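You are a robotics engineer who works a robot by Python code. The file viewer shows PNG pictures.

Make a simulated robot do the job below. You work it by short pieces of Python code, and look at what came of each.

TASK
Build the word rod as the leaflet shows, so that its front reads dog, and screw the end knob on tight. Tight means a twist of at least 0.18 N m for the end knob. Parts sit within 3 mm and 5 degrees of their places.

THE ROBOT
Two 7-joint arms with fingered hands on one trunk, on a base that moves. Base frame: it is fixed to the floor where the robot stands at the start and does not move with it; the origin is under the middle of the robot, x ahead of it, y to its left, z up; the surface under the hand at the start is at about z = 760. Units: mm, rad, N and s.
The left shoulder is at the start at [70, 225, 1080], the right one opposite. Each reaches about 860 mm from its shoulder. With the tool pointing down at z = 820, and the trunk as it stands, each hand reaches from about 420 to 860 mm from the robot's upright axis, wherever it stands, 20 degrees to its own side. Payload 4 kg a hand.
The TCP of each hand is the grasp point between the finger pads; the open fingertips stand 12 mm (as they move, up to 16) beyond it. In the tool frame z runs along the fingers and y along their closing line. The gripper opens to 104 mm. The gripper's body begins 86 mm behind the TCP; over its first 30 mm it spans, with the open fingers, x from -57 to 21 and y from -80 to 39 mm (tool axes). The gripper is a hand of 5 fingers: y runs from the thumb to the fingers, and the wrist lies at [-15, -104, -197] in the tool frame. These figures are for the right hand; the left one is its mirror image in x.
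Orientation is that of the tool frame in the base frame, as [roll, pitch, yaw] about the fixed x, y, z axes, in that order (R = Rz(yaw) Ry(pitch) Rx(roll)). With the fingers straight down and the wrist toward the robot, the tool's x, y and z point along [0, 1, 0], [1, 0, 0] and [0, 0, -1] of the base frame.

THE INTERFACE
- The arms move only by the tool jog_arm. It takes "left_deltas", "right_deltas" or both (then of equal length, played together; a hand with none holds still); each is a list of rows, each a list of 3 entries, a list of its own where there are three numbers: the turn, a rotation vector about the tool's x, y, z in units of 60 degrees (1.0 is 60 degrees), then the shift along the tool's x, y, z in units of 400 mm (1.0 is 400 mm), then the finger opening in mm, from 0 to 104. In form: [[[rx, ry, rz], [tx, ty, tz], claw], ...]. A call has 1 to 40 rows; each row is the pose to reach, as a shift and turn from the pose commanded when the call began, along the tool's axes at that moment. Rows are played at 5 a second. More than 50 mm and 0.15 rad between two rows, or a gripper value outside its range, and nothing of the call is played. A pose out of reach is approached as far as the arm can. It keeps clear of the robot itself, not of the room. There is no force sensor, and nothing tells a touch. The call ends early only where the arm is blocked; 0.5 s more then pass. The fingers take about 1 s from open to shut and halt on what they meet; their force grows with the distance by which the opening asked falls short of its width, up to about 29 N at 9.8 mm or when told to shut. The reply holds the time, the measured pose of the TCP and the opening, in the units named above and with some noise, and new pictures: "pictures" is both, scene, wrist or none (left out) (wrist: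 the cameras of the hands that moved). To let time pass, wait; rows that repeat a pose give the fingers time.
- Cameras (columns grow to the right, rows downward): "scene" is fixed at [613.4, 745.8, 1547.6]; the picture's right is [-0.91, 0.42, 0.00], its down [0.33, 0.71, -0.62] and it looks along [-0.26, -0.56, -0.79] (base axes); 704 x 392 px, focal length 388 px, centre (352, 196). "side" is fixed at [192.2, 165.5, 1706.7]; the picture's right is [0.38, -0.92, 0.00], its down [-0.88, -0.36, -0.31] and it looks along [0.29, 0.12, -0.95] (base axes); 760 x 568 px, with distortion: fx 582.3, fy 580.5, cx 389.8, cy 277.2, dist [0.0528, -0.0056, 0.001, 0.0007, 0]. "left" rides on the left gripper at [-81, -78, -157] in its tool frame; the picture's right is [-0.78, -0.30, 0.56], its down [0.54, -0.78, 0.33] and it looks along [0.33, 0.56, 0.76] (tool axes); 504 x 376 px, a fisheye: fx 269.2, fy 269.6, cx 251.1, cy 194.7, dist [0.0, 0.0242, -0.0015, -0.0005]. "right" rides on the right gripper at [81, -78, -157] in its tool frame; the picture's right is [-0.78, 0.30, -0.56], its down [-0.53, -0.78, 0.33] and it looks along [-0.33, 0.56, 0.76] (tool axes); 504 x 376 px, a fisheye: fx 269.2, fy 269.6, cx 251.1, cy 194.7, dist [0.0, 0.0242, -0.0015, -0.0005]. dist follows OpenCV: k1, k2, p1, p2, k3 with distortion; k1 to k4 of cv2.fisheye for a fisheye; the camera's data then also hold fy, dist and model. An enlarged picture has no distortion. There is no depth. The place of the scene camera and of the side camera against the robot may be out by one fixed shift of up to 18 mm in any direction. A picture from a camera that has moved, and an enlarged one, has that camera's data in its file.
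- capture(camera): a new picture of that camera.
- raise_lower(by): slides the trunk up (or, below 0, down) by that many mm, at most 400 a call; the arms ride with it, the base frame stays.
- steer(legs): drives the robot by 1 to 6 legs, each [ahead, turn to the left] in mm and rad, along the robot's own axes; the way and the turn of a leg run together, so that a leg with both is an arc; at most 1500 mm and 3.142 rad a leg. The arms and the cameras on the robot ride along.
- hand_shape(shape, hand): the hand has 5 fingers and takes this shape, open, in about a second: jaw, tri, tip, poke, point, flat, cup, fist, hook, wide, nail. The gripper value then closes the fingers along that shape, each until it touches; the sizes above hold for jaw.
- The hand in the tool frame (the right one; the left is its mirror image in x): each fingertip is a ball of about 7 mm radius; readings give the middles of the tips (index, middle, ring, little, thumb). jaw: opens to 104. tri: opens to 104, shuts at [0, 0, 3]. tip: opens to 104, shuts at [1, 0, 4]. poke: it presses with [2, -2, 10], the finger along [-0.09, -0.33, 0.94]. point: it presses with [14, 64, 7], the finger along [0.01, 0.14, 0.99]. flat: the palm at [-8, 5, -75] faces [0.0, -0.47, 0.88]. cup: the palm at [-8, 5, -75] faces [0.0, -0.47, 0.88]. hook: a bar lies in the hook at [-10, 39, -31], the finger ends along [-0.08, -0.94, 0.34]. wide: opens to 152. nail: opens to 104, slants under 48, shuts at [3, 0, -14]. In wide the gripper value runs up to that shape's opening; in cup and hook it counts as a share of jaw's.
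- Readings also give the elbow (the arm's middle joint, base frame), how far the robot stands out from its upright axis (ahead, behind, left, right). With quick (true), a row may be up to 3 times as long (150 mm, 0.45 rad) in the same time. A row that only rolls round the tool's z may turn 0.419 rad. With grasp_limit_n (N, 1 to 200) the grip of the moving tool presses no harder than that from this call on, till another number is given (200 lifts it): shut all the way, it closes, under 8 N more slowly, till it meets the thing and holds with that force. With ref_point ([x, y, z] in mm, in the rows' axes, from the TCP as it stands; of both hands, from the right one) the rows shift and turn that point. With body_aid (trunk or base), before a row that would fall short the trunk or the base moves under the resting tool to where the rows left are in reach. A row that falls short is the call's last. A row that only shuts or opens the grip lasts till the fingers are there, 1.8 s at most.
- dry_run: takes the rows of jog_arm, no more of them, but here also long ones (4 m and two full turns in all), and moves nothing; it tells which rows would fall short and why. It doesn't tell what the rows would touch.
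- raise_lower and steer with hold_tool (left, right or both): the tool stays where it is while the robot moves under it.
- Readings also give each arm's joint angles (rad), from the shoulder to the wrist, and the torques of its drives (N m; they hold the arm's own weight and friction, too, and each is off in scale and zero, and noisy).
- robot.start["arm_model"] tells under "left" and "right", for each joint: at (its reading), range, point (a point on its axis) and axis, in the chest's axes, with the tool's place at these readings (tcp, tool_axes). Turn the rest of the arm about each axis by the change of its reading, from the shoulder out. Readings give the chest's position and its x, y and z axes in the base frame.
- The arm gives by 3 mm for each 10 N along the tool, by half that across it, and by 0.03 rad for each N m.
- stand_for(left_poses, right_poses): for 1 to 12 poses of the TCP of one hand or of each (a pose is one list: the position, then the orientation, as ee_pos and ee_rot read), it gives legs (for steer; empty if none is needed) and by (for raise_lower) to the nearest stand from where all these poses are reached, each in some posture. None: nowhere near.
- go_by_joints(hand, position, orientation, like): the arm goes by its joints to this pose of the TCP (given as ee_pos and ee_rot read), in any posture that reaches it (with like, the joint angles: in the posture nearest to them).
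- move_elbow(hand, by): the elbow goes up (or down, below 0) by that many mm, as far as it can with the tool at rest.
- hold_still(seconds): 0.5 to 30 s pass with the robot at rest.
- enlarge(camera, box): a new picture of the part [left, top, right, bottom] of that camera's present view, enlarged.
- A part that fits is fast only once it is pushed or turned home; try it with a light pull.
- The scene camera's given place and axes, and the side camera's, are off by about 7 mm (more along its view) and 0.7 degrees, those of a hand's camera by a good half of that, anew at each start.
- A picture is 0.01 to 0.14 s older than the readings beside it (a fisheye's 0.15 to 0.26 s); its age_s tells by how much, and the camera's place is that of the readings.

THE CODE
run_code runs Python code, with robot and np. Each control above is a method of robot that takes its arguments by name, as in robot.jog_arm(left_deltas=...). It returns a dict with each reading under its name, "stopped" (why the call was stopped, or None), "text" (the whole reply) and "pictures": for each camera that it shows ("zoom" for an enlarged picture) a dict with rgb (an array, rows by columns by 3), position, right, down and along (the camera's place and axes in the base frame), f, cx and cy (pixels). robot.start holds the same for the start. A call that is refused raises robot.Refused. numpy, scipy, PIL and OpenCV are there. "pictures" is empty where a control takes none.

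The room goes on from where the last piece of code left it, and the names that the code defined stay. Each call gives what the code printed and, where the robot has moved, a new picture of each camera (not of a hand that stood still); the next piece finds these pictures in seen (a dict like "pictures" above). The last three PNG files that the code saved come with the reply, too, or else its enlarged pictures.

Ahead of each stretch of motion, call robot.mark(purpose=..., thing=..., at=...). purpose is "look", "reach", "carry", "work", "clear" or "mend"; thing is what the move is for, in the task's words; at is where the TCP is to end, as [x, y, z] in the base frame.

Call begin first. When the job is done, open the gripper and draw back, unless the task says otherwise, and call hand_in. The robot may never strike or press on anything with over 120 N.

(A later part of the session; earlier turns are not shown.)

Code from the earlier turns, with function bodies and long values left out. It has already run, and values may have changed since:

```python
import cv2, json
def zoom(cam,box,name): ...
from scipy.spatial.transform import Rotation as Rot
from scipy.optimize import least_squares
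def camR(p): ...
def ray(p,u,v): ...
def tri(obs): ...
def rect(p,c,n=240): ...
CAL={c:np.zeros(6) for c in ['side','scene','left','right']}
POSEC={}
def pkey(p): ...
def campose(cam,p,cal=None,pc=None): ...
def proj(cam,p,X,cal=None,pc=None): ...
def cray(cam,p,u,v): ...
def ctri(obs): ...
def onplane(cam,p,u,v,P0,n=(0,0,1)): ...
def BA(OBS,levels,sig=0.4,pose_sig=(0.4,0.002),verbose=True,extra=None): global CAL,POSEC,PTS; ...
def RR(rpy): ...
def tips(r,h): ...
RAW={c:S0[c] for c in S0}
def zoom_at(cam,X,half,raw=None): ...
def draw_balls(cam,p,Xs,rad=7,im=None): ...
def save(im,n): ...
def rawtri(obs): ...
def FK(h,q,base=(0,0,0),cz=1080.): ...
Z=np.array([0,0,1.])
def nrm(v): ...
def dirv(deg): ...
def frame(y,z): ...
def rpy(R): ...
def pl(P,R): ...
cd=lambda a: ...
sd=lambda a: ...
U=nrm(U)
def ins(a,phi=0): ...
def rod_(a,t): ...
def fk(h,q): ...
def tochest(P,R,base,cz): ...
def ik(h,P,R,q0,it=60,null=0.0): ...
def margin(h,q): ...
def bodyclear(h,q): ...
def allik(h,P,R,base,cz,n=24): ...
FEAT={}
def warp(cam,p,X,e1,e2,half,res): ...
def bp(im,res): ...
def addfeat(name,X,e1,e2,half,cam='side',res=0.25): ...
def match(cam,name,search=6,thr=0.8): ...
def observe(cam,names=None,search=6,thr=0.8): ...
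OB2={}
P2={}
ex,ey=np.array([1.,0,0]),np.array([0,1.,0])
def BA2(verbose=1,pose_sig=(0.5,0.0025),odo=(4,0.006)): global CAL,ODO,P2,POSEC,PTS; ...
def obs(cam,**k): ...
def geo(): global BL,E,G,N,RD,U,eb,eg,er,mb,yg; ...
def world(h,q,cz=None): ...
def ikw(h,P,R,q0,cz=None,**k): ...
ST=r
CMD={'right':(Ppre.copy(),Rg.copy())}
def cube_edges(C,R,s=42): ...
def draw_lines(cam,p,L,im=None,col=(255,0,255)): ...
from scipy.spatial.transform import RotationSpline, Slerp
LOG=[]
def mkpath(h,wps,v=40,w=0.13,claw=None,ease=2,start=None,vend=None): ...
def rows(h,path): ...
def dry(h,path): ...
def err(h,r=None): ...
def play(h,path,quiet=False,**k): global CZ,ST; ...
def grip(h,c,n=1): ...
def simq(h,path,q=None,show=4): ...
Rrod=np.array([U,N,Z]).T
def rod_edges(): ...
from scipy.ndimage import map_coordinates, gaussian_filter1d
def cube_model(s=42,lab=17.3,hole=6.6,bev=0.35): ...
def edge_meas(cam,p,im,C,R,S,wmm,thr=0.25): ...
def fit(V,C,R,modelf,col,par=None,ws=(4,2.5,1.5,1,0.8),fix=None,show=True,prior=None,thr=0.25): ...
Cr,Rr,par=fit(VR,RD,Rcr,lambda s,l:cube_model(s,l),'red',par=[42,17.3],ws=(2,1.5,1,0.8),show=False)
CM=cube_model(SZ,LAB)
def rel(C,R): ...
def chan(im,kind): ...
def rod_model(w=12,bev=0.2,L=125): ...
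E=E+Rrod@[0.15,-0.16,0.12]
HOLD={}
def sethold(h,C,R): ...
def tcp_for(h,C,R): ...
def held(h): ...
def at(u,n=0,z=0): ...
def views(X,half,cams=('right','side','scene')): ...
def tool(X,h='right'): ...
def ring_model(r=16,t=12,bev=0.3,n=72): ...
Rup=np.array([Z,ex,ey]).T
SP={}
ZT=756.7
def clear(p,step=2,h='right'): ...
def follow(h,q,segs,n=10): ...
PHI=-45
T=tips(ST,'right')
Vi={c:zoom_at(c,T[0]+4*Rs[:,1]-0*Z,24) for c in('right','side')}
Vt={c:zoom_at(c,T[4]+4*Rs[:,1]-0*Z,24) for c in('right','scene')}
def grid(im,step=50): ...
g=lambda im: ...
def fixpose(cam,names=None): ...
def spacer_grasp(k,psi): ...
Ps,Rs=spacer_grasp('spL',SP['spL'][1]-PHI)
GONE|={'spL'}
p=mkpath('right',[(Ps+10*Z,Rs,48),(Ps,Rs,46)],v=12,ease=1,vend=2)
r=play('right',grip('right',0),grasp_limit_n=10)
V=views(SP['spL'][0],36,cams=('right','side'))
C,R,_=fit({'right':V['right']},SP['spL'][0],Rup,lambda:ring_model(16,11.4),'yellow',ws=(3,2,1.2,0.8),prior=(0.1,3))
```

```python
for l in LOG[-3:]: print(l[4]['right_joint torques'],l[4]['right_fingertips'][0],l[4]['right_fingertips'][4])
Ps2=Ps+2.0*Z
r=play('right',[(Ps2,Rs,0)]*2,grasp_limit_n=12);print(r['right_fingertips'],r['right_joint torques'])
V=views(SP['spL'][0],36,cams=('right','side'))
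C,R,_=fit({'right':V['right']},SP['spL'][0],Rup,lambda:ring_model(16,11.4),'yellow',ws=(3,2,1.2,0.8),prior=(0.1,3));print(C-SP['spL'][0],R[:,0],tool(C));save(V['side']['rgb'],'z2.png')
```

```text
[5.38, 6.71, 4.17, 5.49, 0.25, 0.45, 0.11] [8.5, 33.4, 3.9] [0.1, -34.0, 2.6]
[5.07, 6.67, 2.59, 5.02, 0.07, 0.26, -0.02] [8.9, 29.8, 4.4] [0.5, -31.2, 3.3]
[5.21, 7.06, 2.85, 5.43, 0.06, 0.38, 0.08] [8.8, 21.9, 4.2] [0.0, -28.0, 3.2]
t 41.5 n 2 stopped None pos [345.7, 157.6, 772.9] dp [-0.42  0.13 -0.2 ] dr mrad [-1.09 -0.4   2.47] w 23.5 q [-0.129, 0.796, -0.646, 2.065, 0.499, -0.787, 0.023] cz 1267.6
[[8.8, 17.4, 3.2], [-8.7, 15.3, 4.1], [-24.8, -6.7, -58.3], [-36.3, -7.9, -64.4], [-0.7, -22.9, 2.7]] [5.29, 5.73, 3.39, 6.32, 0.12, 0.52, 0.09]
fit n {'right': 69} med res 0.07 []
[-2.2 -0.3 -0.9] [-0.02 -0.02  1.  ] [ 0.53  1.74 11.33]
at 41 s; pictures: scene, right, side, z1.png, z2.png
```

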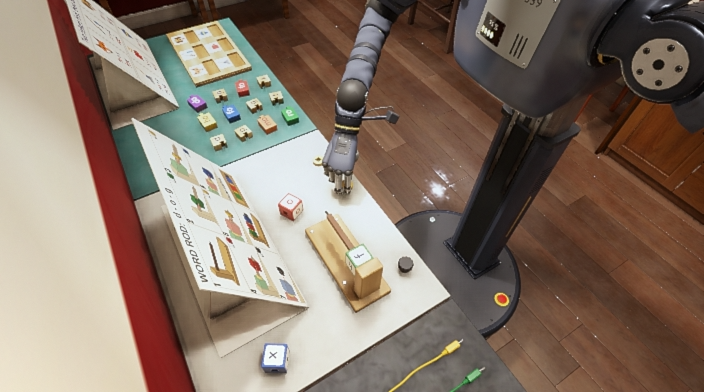

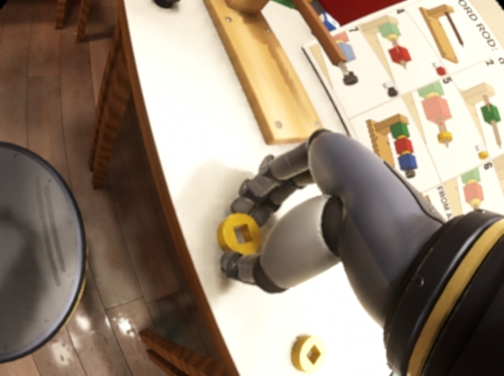

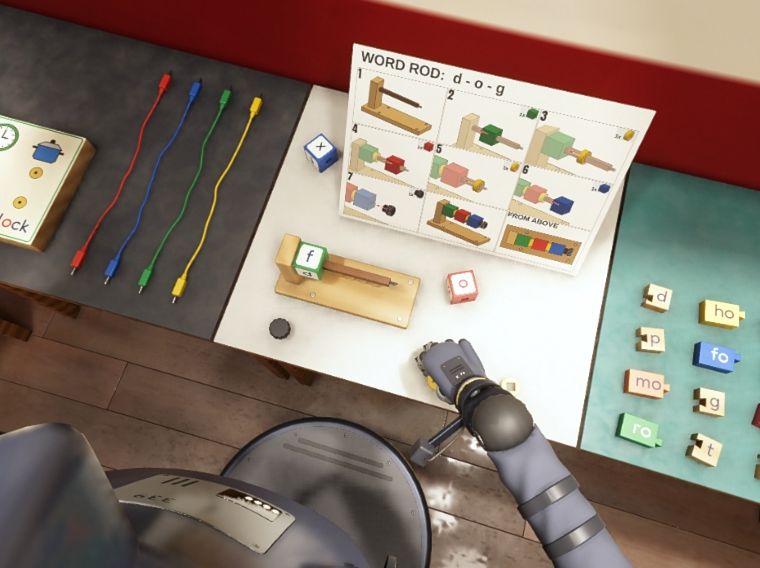

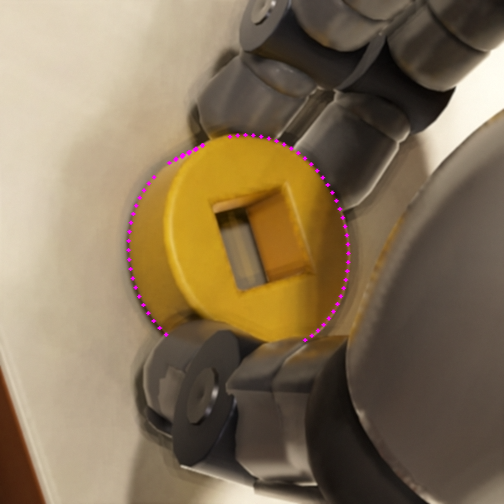

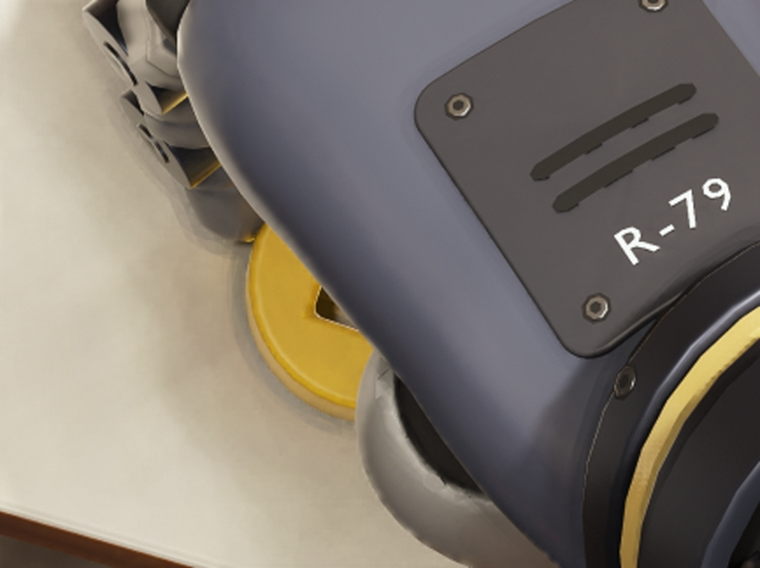

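```python
K0=(zoom_at('scene',CMD['right'][0]+45*Z+20*Rs[:,1],70),CMD['right']);save(grid(K0[0]['rgb']),'z4.png')
Ri=ins(90,PHI);HOLD['right']=(np.array([0.3,1.8,10.4]),Ri.T@Rrod)
Pi,_=tcp_for('right',at(27,0,15),Rrod);P0=CMD['right'][0];mid=Slerp([0,1],Rot.from_matrix([Rs,Ri]))
p=mkpath('right',[(P0+22*Z,Rs),([385,190,850],mid(0.45).as_matrix()),(Pi+[-18,-12,8],mid(0.92).as_matrix()),(Pi,Ri)],claw=0,v=30,w=0.13)
HP=np.array([[0,50,-5],[0,55,-30],[-38,18,-18],[-52,11,-30],[-58,30,-80],[20,45,-76],[-58,-68,-100],[81,-78,-157],[-15,-104,-197],[-15,48,-78],[-38,40,-80]])
simq('right',p);clear(p)
d=robot.dry_run(right_deltas=rows('right',p))['text'];print(d[:60])
robot.mark(purpose='carry',thing='first spacer',at=[float(x) for x in tcp_for('right',at(-30),Rrod)[0]])
r=play('right',p)
V=views(held('right')[0],34)
C,R,_=fit(V,*held('right'),lambda:ring_model(16,11.4),'yellow',ws=(3,2,1.2,0.8),prior=(0.02,1));print(*rel(C,R))
```

```text
0 [346. 157. 783.] [-0.12  0.82 -0.63  2.1   0.51 -0.81  0.04] elb [  97. -170. 1033.] err 0.000
4 [362. 171. 834.] [-0.05  0.83 -0.52  2.11  0.85 -0.91  0.23] elb [ 117. -173. 1038.] err 0.000
8 [384. 189. 849.] [-0.02  0.77 -0.43  1.97  1.16 -0.91  0.42] elb [ 122. -157. 1024.] err 0.000
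12 [405. 210. 863.] [-0.05  0.67 -0.36  1.85  1.37 -0.89  0.65] elb [ 114. -135. 1004.] err 0.000
16 [434. 236. 868.] [-0.07  0.54 -0.31  1.74  1.47 -0.83  0.93] elb [ 103. -100.  980.] err 0.000
18 [449. 245. 860.] [-0.05  0.48 -0.32  1.68  1.49 -0.8   0.99] elb [106. -83. 972.] err 0.000
worst margin 0.35
[346. 157. 783.] lowest 0 [378. 196. 788.] cam [234. 148. 940.] wrist [292.  67. 980.]
[352. 162. 820.] lowest 0 [387. 198. 825.] cam [253. 149. 986.] wrist [ 308.   62. 1015.]
[362. 171. 834.] lowest 0 [403. 200. 837.] cam [ 290.  148. 1012.] wrist [ 333.   51. 1020.]
[373. 180. 842.] lowest 2 [409. 152. 837.] cam [ 326.  142. 1026.] wrist [ 354.   39. 1015.]
[384. 189. 849.] lowest 2 [414. 158. 835.] cam [ 361.  132. 1032.] wrist [ 370.   29. 1005.]
[395. 199. 857.] lowest 3 [415. 147. 832.] cam [ 391.  120. 1033.] wrist [380.  22. 992.]
[405. 210. 863.] lowest 3 [412. 160. 829.] cam [ 416.  108. 1026.] wrist [383.  19. 976.]
[417. 222. 867.] lowest 4 [439. 131. 824.] cam [ 437.   96. 1013.] wrist [383.  21. 959.]
[434. 236. 868.] lowest 4 [435. 150. 811.] cam [456.  90. 992.] wrist [383.  31. 940.]
[449. 245. 860.] lowest 4 [438. 164. 798.] cam [469.  90. 973.] wrist [388.  40. 923.]
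[449. 245. 860.] lowest 4 [438. 164. 798.] cam [469.  90. 973.] wrist [388.  40. 923.]
every row is in reach
right fingertips at the last pose, as 
t 45.8 n 19 stopped None pos [447.1, 245.8, 860.3] dp [-1.53  0.35 -0.18] dr mrad [ 1.33 -0.45  0.38] w 21.5 q [-0.056, 0.456, -0.293, 1.67, 1.47, -0.824, 0.976] cz 1267.6
fit n {'right': 55, 'side': 0, 'scene': 74} med res 0.11 []
u,n,z from rod end [27.48  2.17 16.33] turn deg about u,n,z [14.3   2.3   1.07]
at 46 s; pictures: scene, right, side, z1.png, z2.png, z3.png
```

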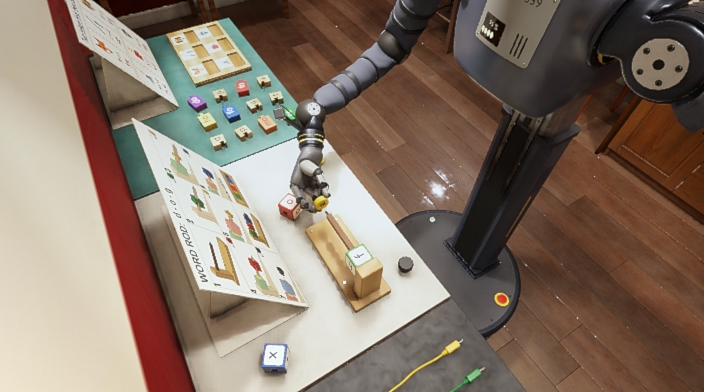

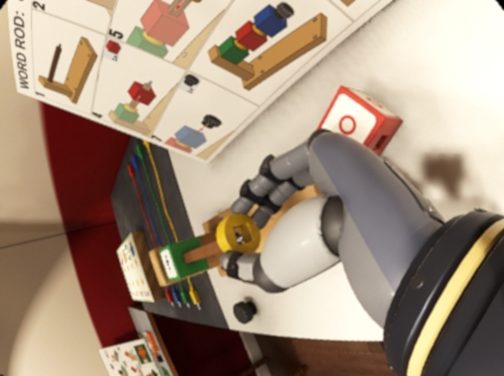

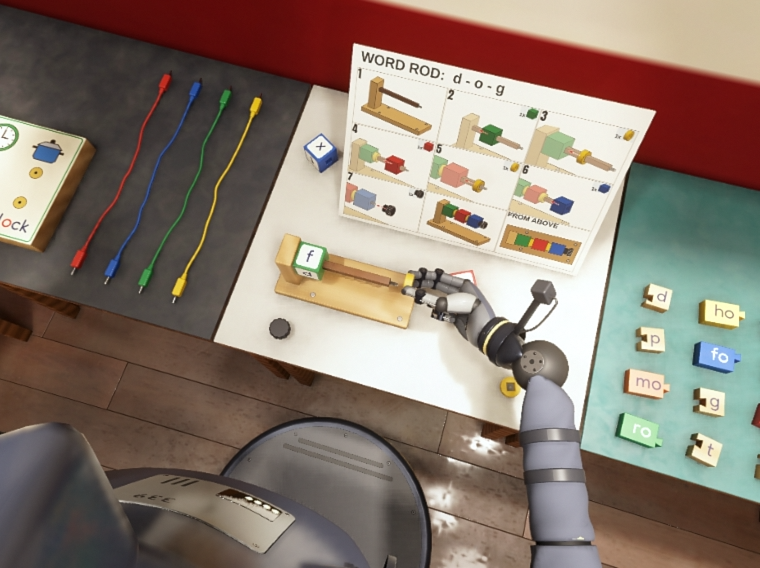

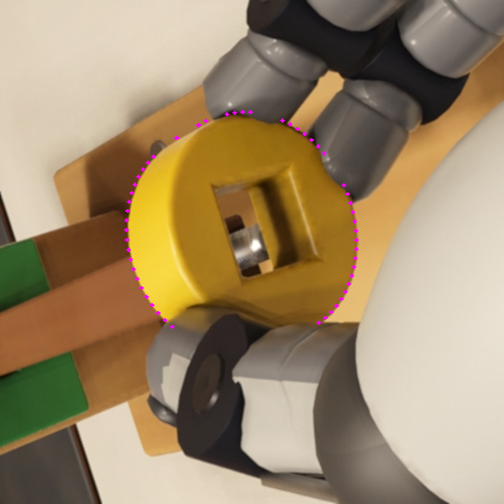

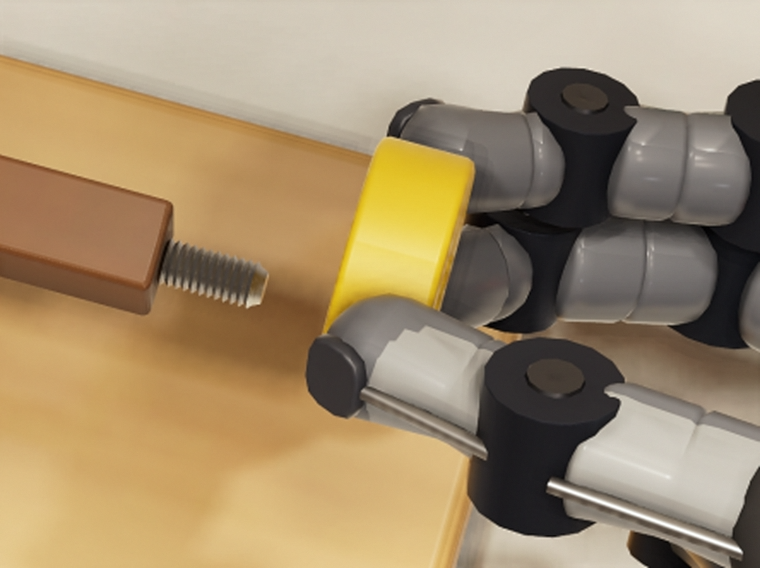

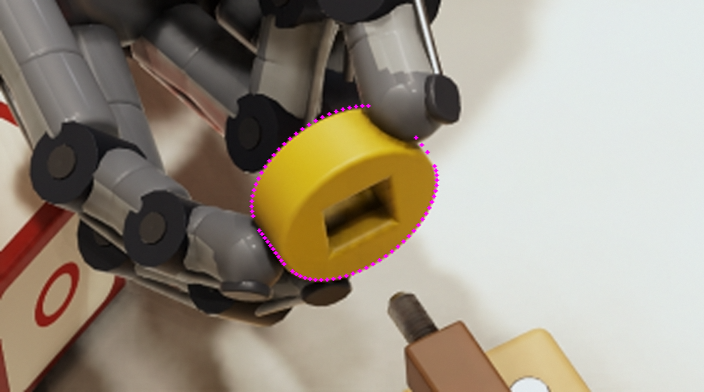

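```python
_chan2=chan
def chan(im,kind):
    if kind=='yel2':
        f=im.astype(np.float32)+4;return np.clip((0.52-f[...,2]/f[...,1])/0.25,0,1)
    return _chan2(im,kind)
RM=ring_model(16,11.4)
def axis_only(R,Rref):
    a=R[:,0];b=Rref[:,0];v=np.cross(b,a);return Rot.from_rotvec(v*np.arcsin(np.linalg.norm(v))/max(np.linalg.norm(v),1e-9)).as_matrix()@Rref
def hole_roll(cam,p,cs,C,R,side):
    Q=np.array([onplane(cam,p,*c,C+R[:,0]*side*5.7,R[:,0]) for c in cs]);L=(Q-C)@R;D=np.roll(L,-1,0)-L
    a=(np.degrees(np.arctan2(D[:,2],D[:,1]))+45)%90-45;print(cam,'roll',a,a.mean().round(2),'len',np.linalg.norm(D,axis=1),'centre',L.mean(0));return a.mean()
obs('right',search=6,thr=0.85,names=[k for k in FEAT if k[0]=='L']);fixpose('right')
C,R,_=fit(V,C,axis_only(R,Rrod),lambda:RM,'yel2',ws=(1.5,1.2,0.8),prior=(0.02,1));R=axis_only(R,Rrod);print(*rel(C,R))
a,b,_=fit({c:V[c] for c in('side','scene')},C,R,lambda:RM,'yel2',ws=(1.2,0.8),prior=(0.02,1),show=False);print(*rel(a,axis_only(b,Rrod)))
hole_roll('right',V['right'],[(213,185),(297,163),(322,258),(242,281)],C,R,1)
hole_roll('scene',V['scene'],[(323,207),(392,174),(400,223),(330,255)],C,R,-1)
K1=views(CMD['right'][0]+CMD['right'][1]@[-10,35,-60],55,cams=('scene','side'))
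save(grid(K1['scene']['rgb']),'z5.png');save(grid(K1['side']['rgb']),'z6.png');save(grid(K0[0]['rgb']),'z7.png')
```

```text
right  L0:0.96(-3.4,-3.0) L1:0.90(-2.8,-2.9) L3:0.97(-3.2,-2.6) L4:0.98(-2.5,-2.3) L9:0.98(-2.8,-1.9) L10:0.99(-2.6,-1.9) L11:0.98(-2.4,-2.1) L13:0.99(-2.4,-1.5) L14:0.98(-2.4,-1.5) L15:0.99(-1.9,-1.6)
pose fix 10 [ 1.59 -0.47 -0.05] [-0.03  1.82  2.61] cost 3.2
fit n {'right': 52, 'side': 0, 'scene': 73} med res 0.10 []
u,n,z from rod end [28.45  1.82 14.83] turn deg about u,n,z [0.   1.84 2.06]
fit n {'side': 5, 'scene': 75} med res 0.10 []
u,n,z from rod end [29.28  1.55 13.62] turn deg about u,n,z [0.   3.01 0.93]
right roll [-2.19 -8.4  -3.76 -4.71] -4.76 len [15.08 13.9  14.17 13.45] centre [ 5.7  -0.14 -0.59]
scene roll [ 1.46 -2.8   3.44 -1.4 ] 0.18 len [14.   14.45 14.39 13.94] centre [-5.7  -0.17 -0.09]
at 46 s; pictures: z5.png, z6.png, z7.png
```

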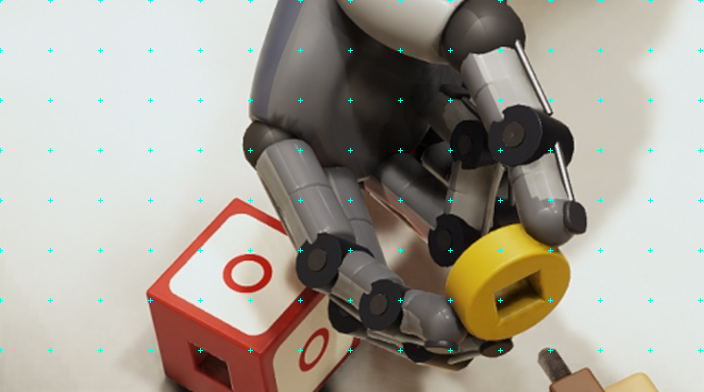

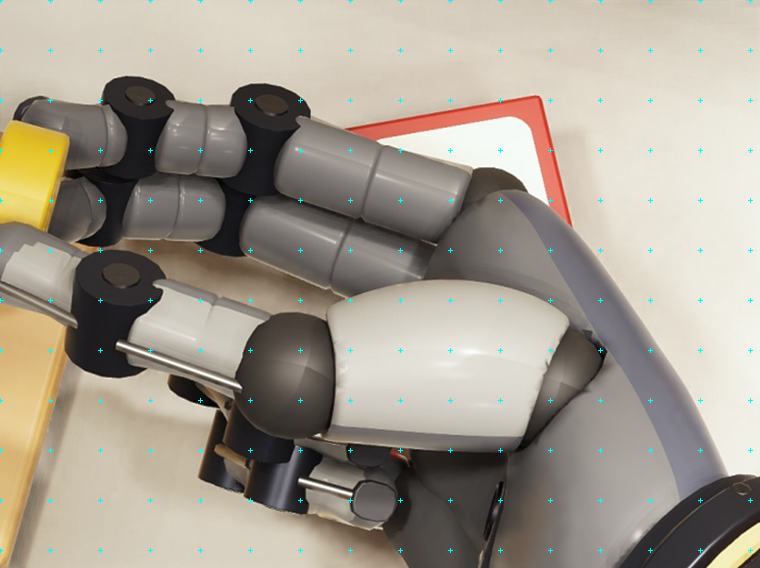

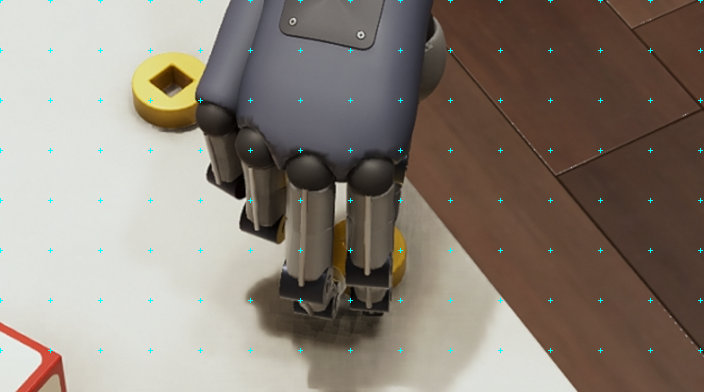

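```python
import inspect
SILMIN=0.1
def edge_meas(cam,p,im,C,R,S,wmm,thr=0.25):
    o,Rc=campose(cam,p);out=[]
    for si,(X,t,d,kind,n1,n2) in enumerate(S):
        Xw=C+R@X;v=nrm(o-Xw);a=v@(R@n1)
        if kind=='lab':
            if a<0.25: continue
        elif kind=='sil':
            b=v@(R@n2)
            if not(a*b<0 and min(abs(a),abs(b))>0.1): continue
        elif kind=='rim':
            b=v@(R@n2)
            if not((a*b<0 and abs(b)>0.1) or (abs(a)<0.05 and b>0.3)): continue
        elif kind=='cyl':
            if abs(a)>0.06: continue
        q=proj(cam,p,np.array([Xw,Xw+R@t*0.5,Xw+R@d*0.5]));tt=q[1]-q[0]
        if np.linalg.norm(tt)<1e-6: continue
        nn=np.array([-tt[1],tt[0]])/np.linalg.norm(tt)
        if nn@(q[2]-q[0])<0: nn=-nn
        pm=p['f']/((Xw-o)@Rc[:,2]);w=max(3,wmm*pm);ss=np.arange(-w-3,w+3,0.5);tn=np.array([-nn[1],nn[0]])
        pts=q[0]+ss[:,None]*nn-0.5
        if pts.min()<1 or pts[:,0].max()>im.shape[1]-2 or pts[:,1].max()>im.shape[0]-2: continue
        pr=np.mean([map_coordinates(im,(pts+tn*k)[:,::-1].T,order=1) for k in(-1.5,0,1.5)],0)
        g=-gaussian_filter1d(pr,2.5,order=1)[6:-6];i=np.argmax(g*np.exp(-0.5*(ss[6:-6]/w)**2))
        if i<1 or i>len(g)-2 or g[i]*6.5<thr: continue
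        den=g[i-1]-2*g[i]+g[i+1];of=ss[6:-6][i]+(0.25*(g[i-1]-g[i+1])/den if den<0 else 0)
        out.append((si,q[0]+of*nn,nn,pm))
    return out
RM=[(X,t,d,'rim' if k=='sil' else k,n1,n2) for X,t,d,k,n1,n2 in ring_model(16,11.4)]
C,R,_=fit(V,C,R,lambda:RM,'yel2',ws=(1.5,1.2,0.8),prior=(0.02,1));R=axis_only(R,Rrod);print(*rel(C,R))
def face_view(cam,C,R,side,half=11,res=0.05,hw=6.9):
    X=C+R[:,0]*side*5.7;p=zoom_at(cam,X,half*1.5);w,ok=warp(cam,p,X,R[:,1],R[:,2],half,res)
    w=w-w.min();w=(255*(w/w.max())**0.8).astype(np.uint8).copy();n=w.shape[0]//2;k=int(hw/res)
    for a in(-k,k):
        for b in range(-n,n,12): cv2.circle(w,(n+a,n+b),1,(0,0,255),-1);cv2.circle(w,(n+b,n+a),1,(0,0,255),-1)
    return w
save(np.hstack([face_view('right',C,R,1),face_view('scene',C,R,-1)]),'z3.png')
def toolray(cam,p,pose,u,v):
    o,d=cray(cam,p,u,v);P,T=pose;return T.T@(o-P),T.T@d
X=tool(ctri([('scene',K1['scene'],264,145),('side',K1['side'],497,193)])[0]);print('iMCP',X)
for nme,px,zz in[('i',(372,177),X[2]),('m',(310,172),X[2]-2),('r',(256,147),X[2]-2),('l',(215,116),X[2]-4)]:
    o,d=toolray('scene',K0[0],K0[1],*px);Y=o+d*(zz-o[2])/d[2];W=tcp_for('right',at(22),Rrod);W=W[0]+W[1]@Y;print(nme,Y,'rad',23*np.linalg.norm(Y-o)/K0[0]['f'],'at the rod',Rrod.T@(W-E),W[2])
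print('red corners',[ (Rrod.T@(Cr+Rr@[a*21,b*21,21]-E)).round(1) for a in(-1,1) for b in(-1,1)])
```

```text
fit n {'right': 57, 'side': 54, 'scene': 72} med res 0.16 []
u,n,z from rod end [28.41  1.77 14.78] turn deg about u,n,z [-0.    1.06  0.03]
iMCP [ 14.22  35.22 -76.6 ]
i [ 11.72  37.   -76.6 ] rad 7.9624155530867675 at the rod [109.    32.96 -16.81] 827.6077938633607
m [ -9.06  42.14 -78.6 ] rad 7.95317078323026 at the rod [111.    21.91 -35.14] 809.2779524451815
r [-30.31  35.99 -78.6 ] rad 8.024708373356736 at the rod [111.     2.53 -45.82] 798.6002041116179
l [-47.72  27.56 -80.6 ] rad 8.092301702222466 at the rod [113.   -15.74 -52.16] 792.2578375177071
red corners [array([ 82.2,  54.9, -45.7]), array([119.8,  73.7, -45.9]), array([101. ,  17.3, -45.6]), array([138.5,  36.1, -45.8])]
at 46 s; pictures: z1.png, z2.png, z3.png
```

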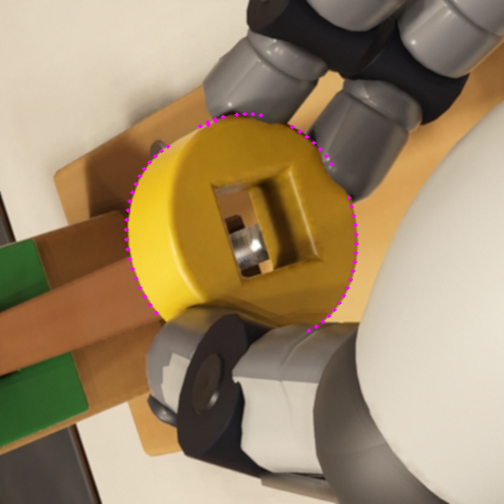

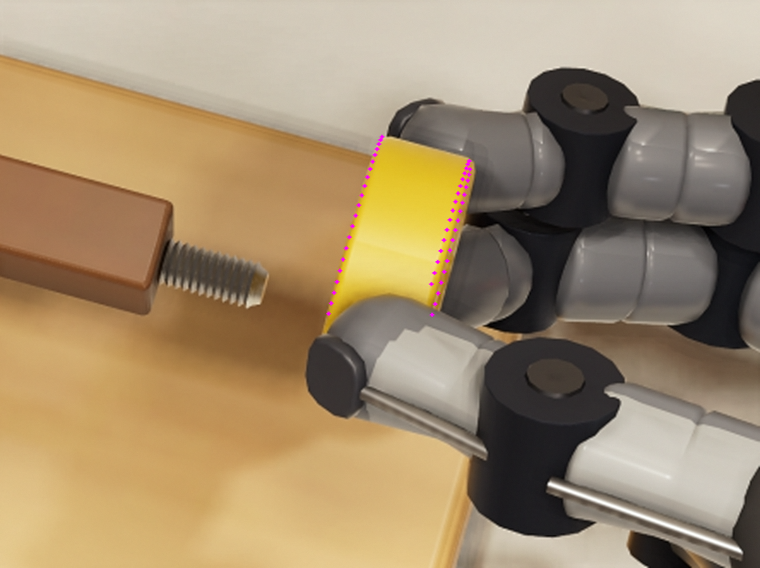

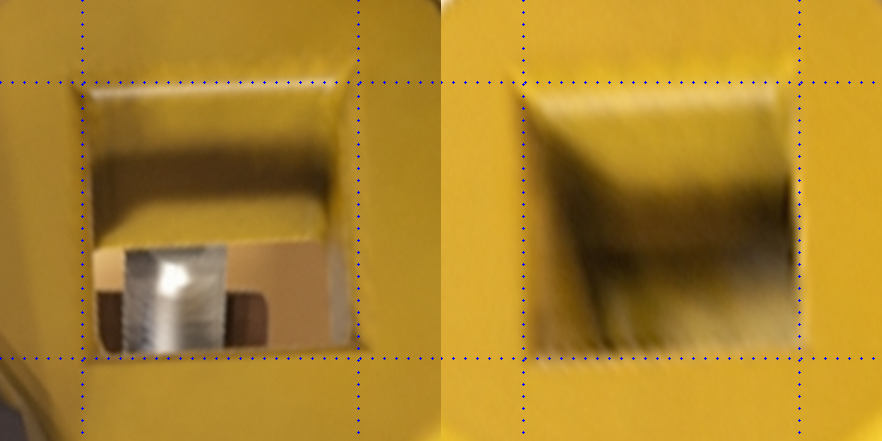

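```python
R=R@rod_(ex,np.radians(-2.2));sethold('right',C,R);print(HOLD['right'][0])
p=mkpath('right',[tcp_for('right',at(24,0,3),Rrod),tcp_for('right',at(17),Rrod),tcp_for('right',at(2),Rrod)],v=7,ease=1,claw=0,vend=3)
r=play('right',p)
V=views(held('right')[0],34)
C,R,_=fit(V,*held('right'),lambda:RM,'yel2',ws=(2,1.2,0.8),prior=(0.02,1));R=axis_only(R,Rrod);print(*rel(C,R))
```

```text
[1.4  3.21 8.99]
t 47.6 n 8 stopped None pos [444.1, 271.9, 845.8] dp [0.37 0.41 0.06] dr mrad [-1.52  1.43  1.87] w 21.9 q [-0.054, 0.401, -0.335, 1.648, 1.405, -0.771, 0.946] cz 1267.6
fit n {'right': 34, 'side': 59, 'scene': 46} med res 0.22 []
u,n,z from rod end [ 2.02 -0.71  0.35] turn deg about u,n,z [ 0.    4.27 -2.57]
at 48 s; pictures: scene, right, side, z1.png, z2.png, z3.png
```

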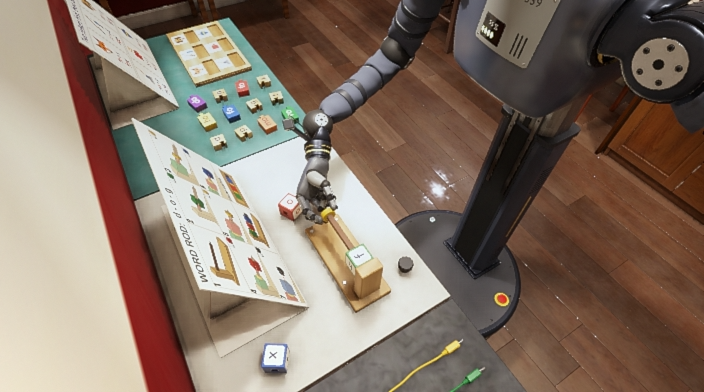

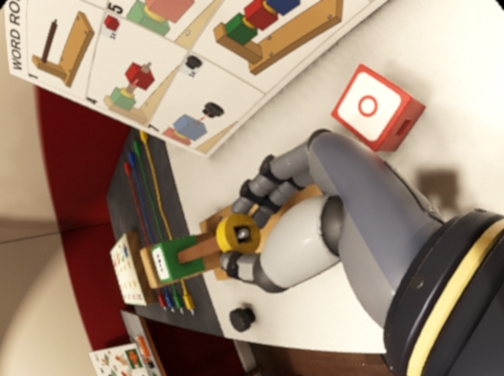

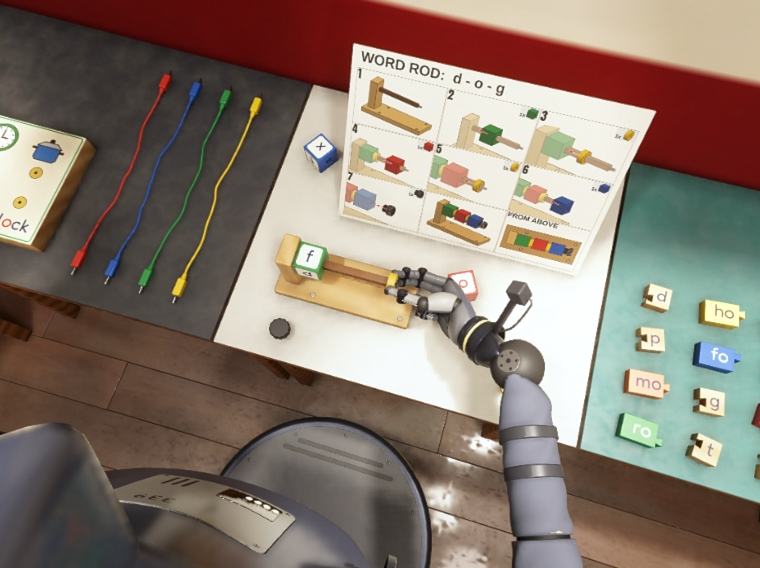

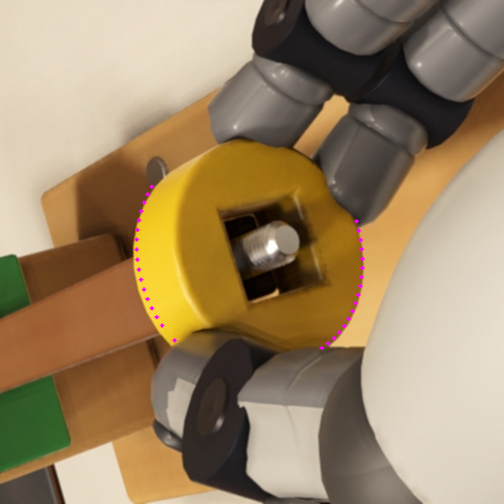

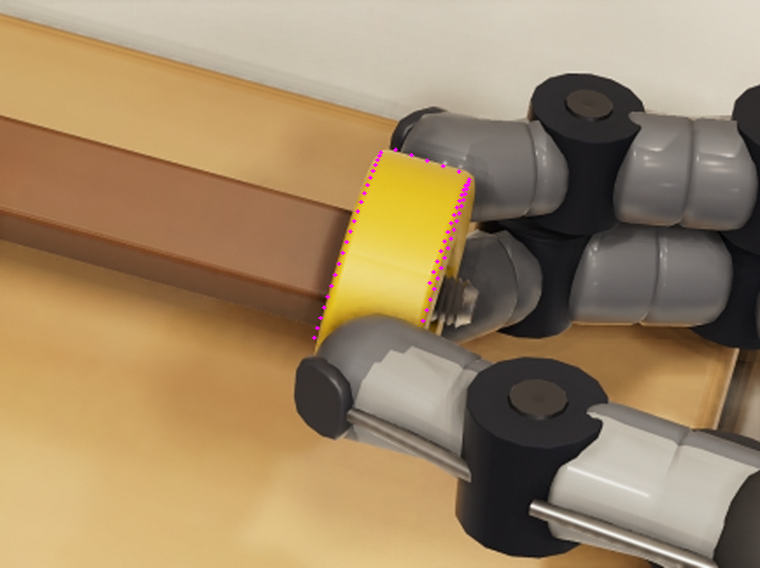

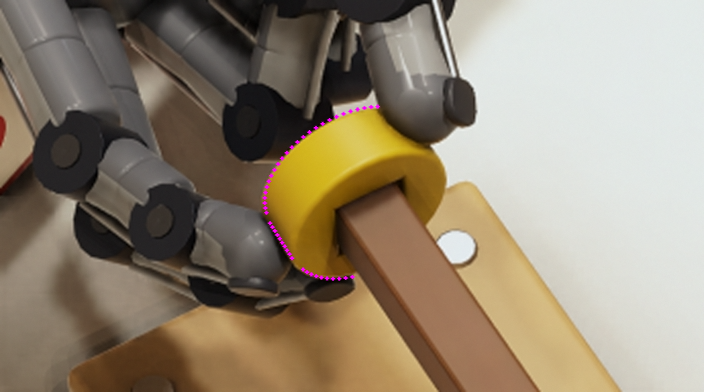

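```python
p=mkpath('right',[tcp_for('right',at(-42),Rrod)],v=10,ease=2,claw=0)
r=play('right',p)
V=views(held('right')[0]+U*22,50)
C,R,_=fit(V,*held('right'),lambda:RM,'yel2',ws=(2,1.2,0.8),prior=(0.02,1));R=axis_only(R,Rrod);print(*rel(C,R))
```

```text
t 49.3 n 7 stopped None pos [439.1, 315.4, 846.7] dp [0.5  0.21 0.96] dr mrad [-1.25  4.49  0.6 ] w 22.3 q [-0.031, 0.33, -0.4, 1.649, 1.279, -0.733, 1.031] cz 1267.6
fit n {'right': 38, 'side': 33, 'scene': 63} med res 0.22 []
u,n,z from rod end [-41.6   -0.17   2.31] turn deg about u,n,z [0.   2.56 2.12]
at 49 s; pictures: scene, right, side, z1.png, z2.png, z3.png
```

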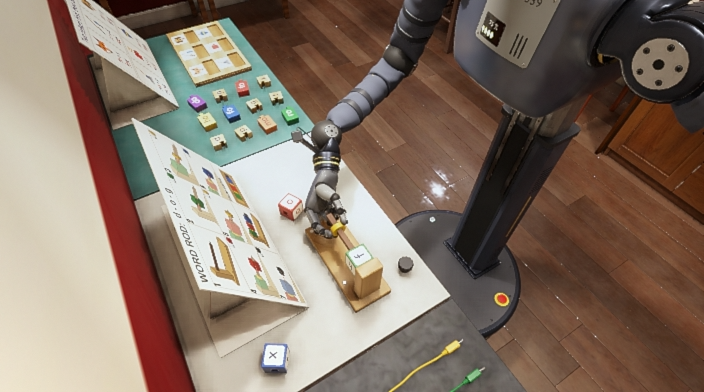

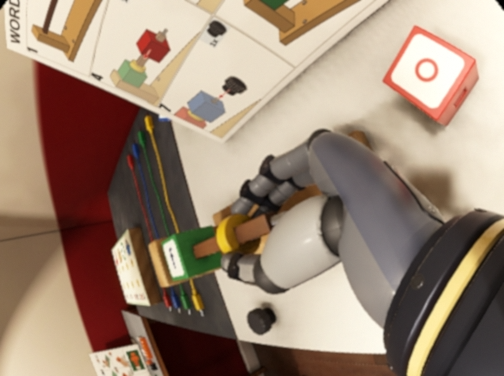

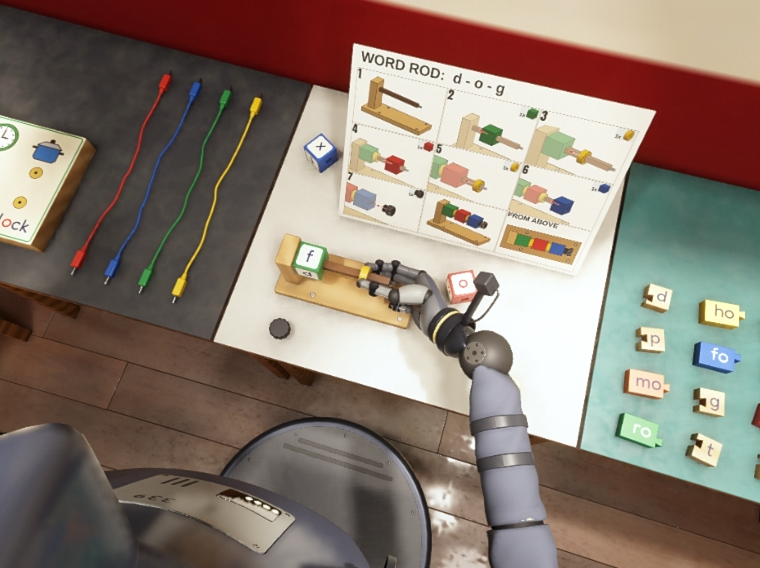

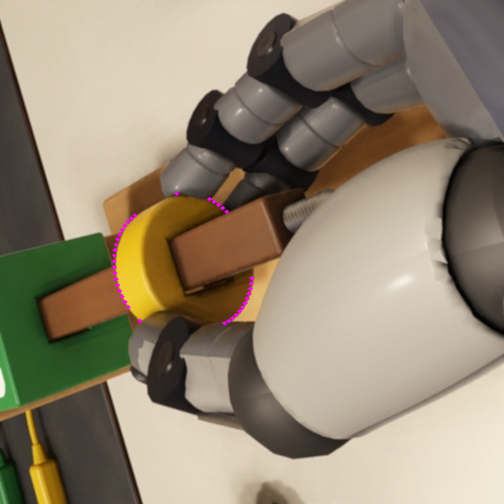

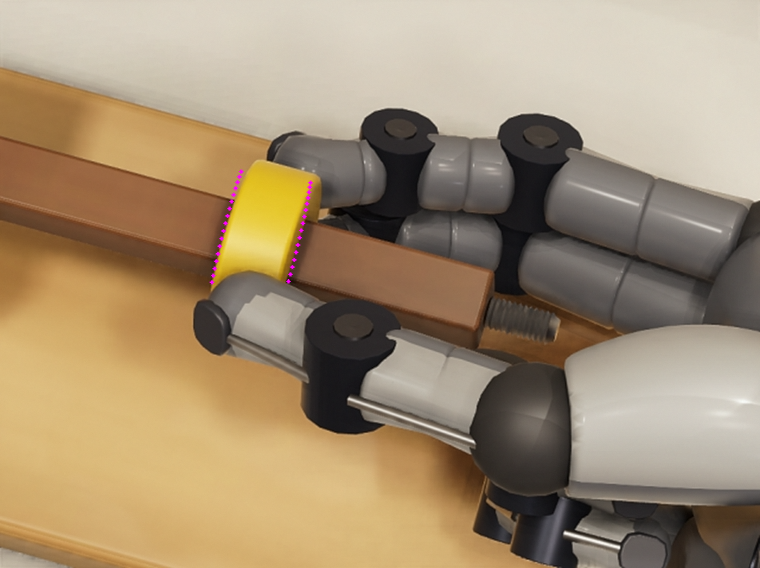

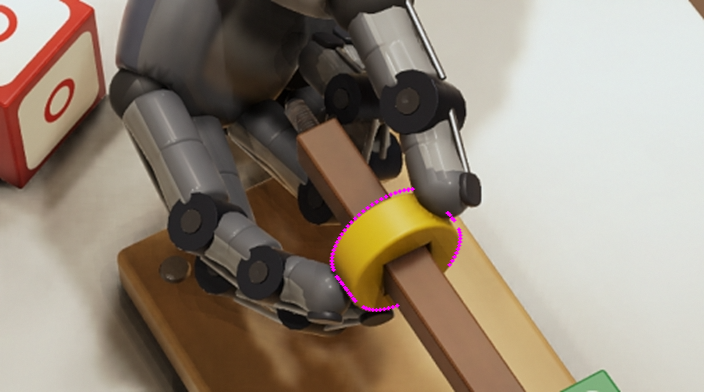

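```python
Cr2,Rr2,_=fit(views(Cr,45),Cr,Rr,lambda:CM,'red',ws=(2,1.2,0.8),show=False);print('red moved by',Cr2-Cr,np.degrees(rpy(Rr2)))
P0,R0=CMD['right']
robot.mark(purpose='clear',thing='first spacer',at=[float(x) for x in P0+70*U+14*Z])
play('right',grip('right',52))
nf=np.cross(Z,Rr[:,0]);nf=nf*np.sign(nf[1]);nf[2]=0;nf=nrm(nf);print(nf)
Rgr=frame(-nf,-Z);Pgr=Cr-Rgr@[-0.8,3,7]
mid=Slerp([0,1],Rot.from_matrix([R0,Rgr]));print(np.degrees(Rot.from_matrix(R0.T@Rgr).magnitude()))
Ppre=Pgr+48*Z
p=mkpath('right',[(P0+35*U+5*Z,R0,54),(P0+70*U+16*Z,R0,56),([478,212,880],mid(0.4).as_matrix(),64),(Ppre+22*Z+[-4,4,0],mid(0.9).as_matrix(),70),(Ppre,Rgr,70)],v=30,w=0.14)
q=simq('right',p);clear(p)
d=robot.dry_run(right_deltas=rows('right',p))['text'];print(d[:300])
```

```text
fit n {'right': 2, 'side': 72, 'scene': 132} med res 0.09 []
red moved by [-0.03  0.02 -0.07] [  -0.36   -0.14 -146.91]
t 50.9 n 1 stopped None pos [439.1, 315.6, 845.3] dp [ 0.5   0.41 -0.44] dr mrad [-1.25  4.49  0.6 ] w 52.0 q [-0.031, 0.328, -0.401, 1.649, 1.279, -0.731, 1.03] cz 1267.6
[-0.55  0.84  0.  ]
90.80816714573186
0 [440. 305. 847.] [-0.04  0.35 -0.39  1.66  1.31 -0.74  1.02] elb [104. -42. 955.] err 0.000
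4 [460. 226. 873.] [-0.02  0.57 -0.34  1.83  1.16 -0.84  1.3 ] elb [ 117. -107.  986.] err 0.000
8 [482. 207. 879.] [ 0.21  0.56 -0.51  2.    0.54 -1.36  1.78] elb [180. -95. 993.] err 0.000
12 [496. 189. 861.] [ 0.47  0.42 -0.82  1.86  0.17 -1.85  1.88] elb [ 250.  -42. 1000.] err 0.000
15 [503. 181. 833.] [ 0.56  0.31 -0.98  1.64  0.02 -1.97  1.88] elb [ 272.   -4. 1003.] err 0.000
worst margin 0.04
[440. 305. 847.] lowest 4 [432. 223. 785.] cam [455. 151. 962.] wrist [376. 101. 910.]
[445. 257. 857.] lowest 4 [437. 175. 796.] cam [461. 103. 973.] wrist [382.  53. 921.]
[460. 226. 873.] lowest 4 [448. 134. 829.] cam [ 472.   97. 1016.] wrist [391.  40. 975.]
[472. 217. 879.] lowest 0 [507. 198. 849.] cam [ 482.  131. 1051.] wrist [ 397.   69. 1028.]
[482. 207. 879.] lowest 0 [515. 178. 855.] cam [ 492.  170. 1069.] wrist [ 403.  109. 1064.]
[489. 197. 873.] lowest 0 [521. 162. 858.] cam [ 502.  211. 1066.] wrist [ 411.  156. 1078.]
[496. 189. 861.] lowest 0 [525. 149. 856.] cam [ 514.  253. 1043.] wrist [ 420.  208. 1071.]
[502. 183. 840.] lowest 0 [529. 141. 843.] cam [ 525.  285. 1002.] wrist [ 431.  252. 1040.]
[503. 181. 833.] lowest 0 [530. 140. 838.] cam [528. 291. 990.] wrist [ 433.  260. 1030.]
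every row is in reach
right fingertips at the last pose, as now bent (base frame): [[527.0, 158.0, 829.0], [513.0, 149.0, 829.0], [478.0, 174.0, 889.0], [468.0, 167.0, 896.0], [484.0, 210.0, 830.0]]
at 51 s; pictures: scene, right, side, 399_zoom.png, 400_zoom.png, 401_zoom.png
```

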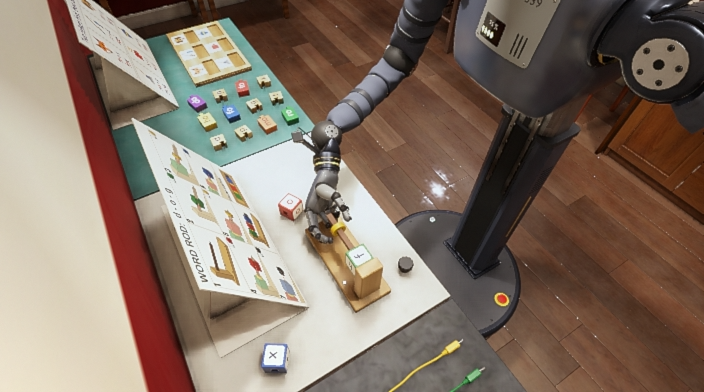

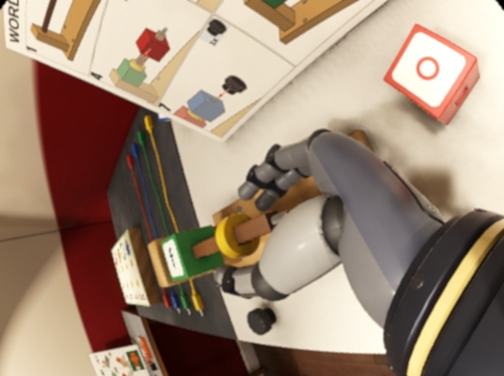

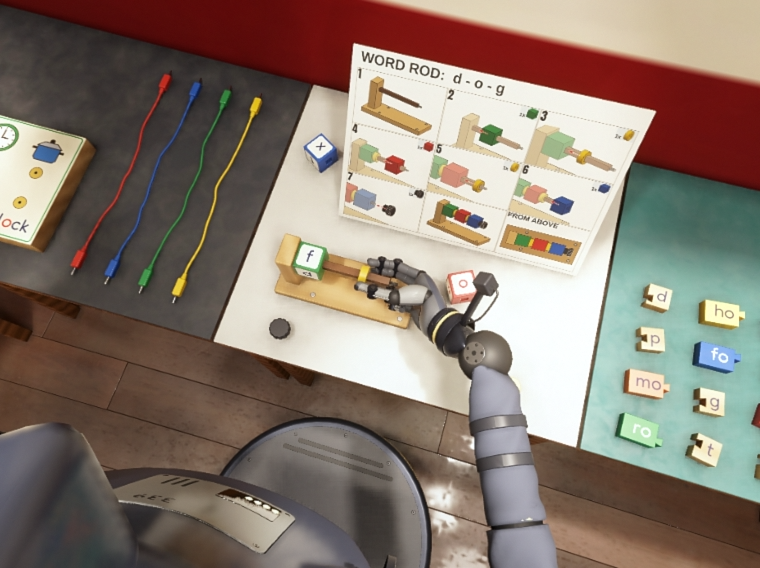

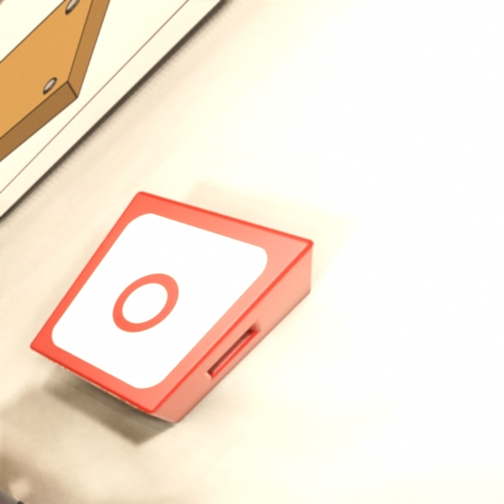

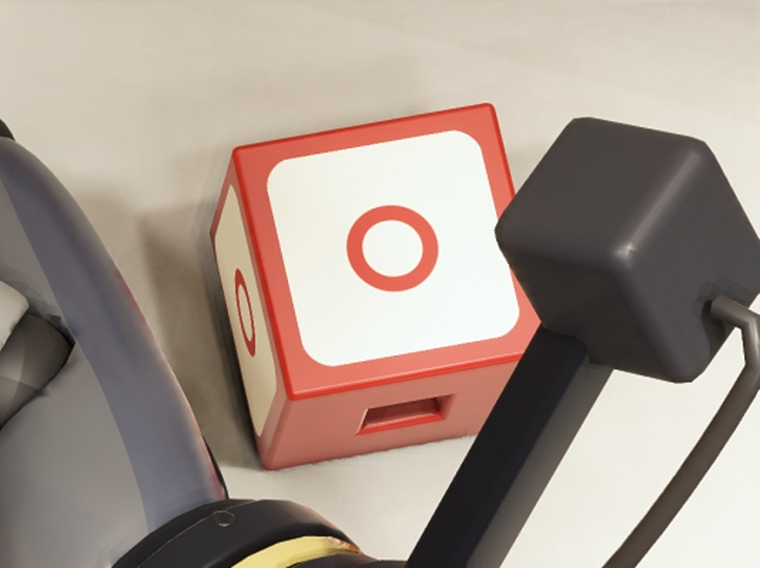

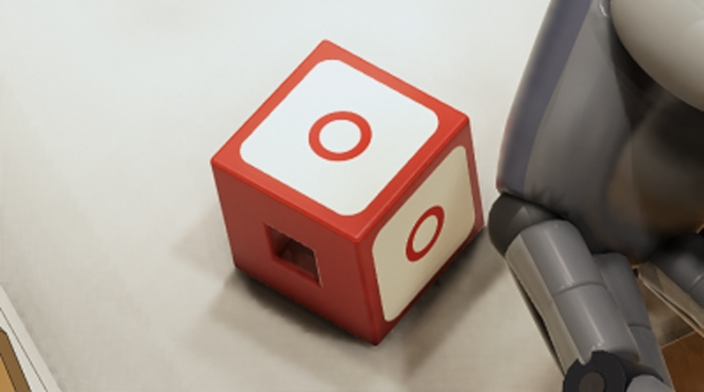

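```python
xh=np.cross(-nf,-Z);Rgr=frame(-nf,-cd(15)*Z+sd(15)*xh);Pgr=Cr-Rgr@[-0.8,3,7]
mid=Slerp([0,1],Rot.from_matrix([R0,Rgr]))
p=mkpath('right',[(P0+35*U+5*Z,R0,54),(P0+70*U+16*Z,R0,56),([476,208,878],mid(0.42).as_matrix(),64),(Pgr+62*Z-8*xh,mid(0.93).as_matrix(),70),(Pgr+30*Z-4*xh,Rgr,70),(Pgr,Rgr,66)],v=28,w=0.14,vend=3)
q=simq('right',p);clear(p)
d=robot.dry_run(right_deltas=rows('right',p))['text'];print(d[:300])
if 'every row is in reach' in d:
    robot.mark(purpose='reach',thing='red cube',at=[float(x) for x in Pgr]);GONE|={'o'}
    r=play('right',p)
    V=views(Cr,45,cams=('right','scene'))
    a,b,_=fit(V,Cr,Rr,lambda:CM,'red',ws=(3,2,1.2,0.8));print(a-Cr,tool(a))
```

```text
0 [440. 306. 847.] [-0.04  0.35 -0.39  1.66  1.31 -0.74  1.02] elb [104. -42. 954.] err 0.000
4 [457. 227. 871.] [-0.05  0.55 -0.32  1.8   1.25 -0.79  1.2 ] elb [ 107. -103.  982.] err 0.000
8 [478. 205. 878.] [ 0.06  0.54 -0.41  2.04  0.48 -1.2   1.75] elb [139. -94. 982.] err 0.000
12 [491. 179. 859.] [ 0.23  0.42 -0.65  2.   -0.04 -1.65  1.86] elb [183. -51. 973.] err 0.000
16 [500. 180. 791.] [ 0.26  0.29 -0.78  1.7  -0.3  -1.65  1.91] elb [190.  -7. 962.] err 0.000
17 [501. 180. 785.] [ 0.26  0.28 -0.78  1.68 -0.31 -1.63  1.92] elb [188.  -5. 961.] err 0.000
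worst margin 0.27
[440. 306. 847.] lowest 4 [432. 224. 785.] cam [455. 152. 962.] wrist [376. 102. 910.]
[444. 264. 855.] lowest 4 [436. 181. 794.] cam [460. 110. 971.] wrist [381.  59. 919.]
[457. 227. 871.] lowest 4 [446. 137. 821.] cam [ 466.   90. 1006.] wrist [385.  36. 961.]
[469. 216. 876.] lowest 3 [441. 171. 846.] cam [ 466.  116. 1042.] wrist [ 381.   60. 1009.]
[478. 205. 878.] lowest 0 [513. 177. 854.] cam [ 468.  150. 1063.] wrist [ 379.   93. 1044.]
[485. 191. 872.] lowest 0 [517. 155. 857.] cam [ 471.  184. 1065.] wrist [ 377.  132. 1059.]
[491. 179. 859.] lowest 0 [520. 138. 854.] cam [ 476.  222. 1047.] wrist [ 379.  177. 1052.]
[497. 178. 824.] lowest 0 [523. 135. 828.] cam [486. 262. 997.] wrist [ 385.  226. 1011.]
[500. 180. 791.] lowest 0 [527. 137. 796.] cam [489. 266. 964.] wrist [389. 231. 978.]
[501. 180. 785.] lowest 0 [527. 138. 789.] cam [490. 266. 957.] wrist [389. 232. 971.]
every row is in reach
right fingertips at the last pose, as now bent (base frame): [[527.0, 158.0, 783.0], [513.0, 149.0, 779.0], [465.0, 165.0, 832.0], [454.0, 158.0, 836.0], [483.0, 209.0, 782.0]]
t 55.5 n 18 stopped None pos [502.3, 179.3, 784.9] dp [ 1.11 -1.13  0.27] dr mrad [-2.02  2.02  5.32] w 67.5 q [0.251, 0.276, -0.773, 1.677, -0.318, -1.627, 1.908] cz 1268.1
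fit n {'right': 11, 'scene': 126} med res 0.14 []
[-0.48 -3.29 -4.89] [-4.2   5.49 11.15]
at 56 s; pictures: scene, right, side, z1.png, z2.png
```

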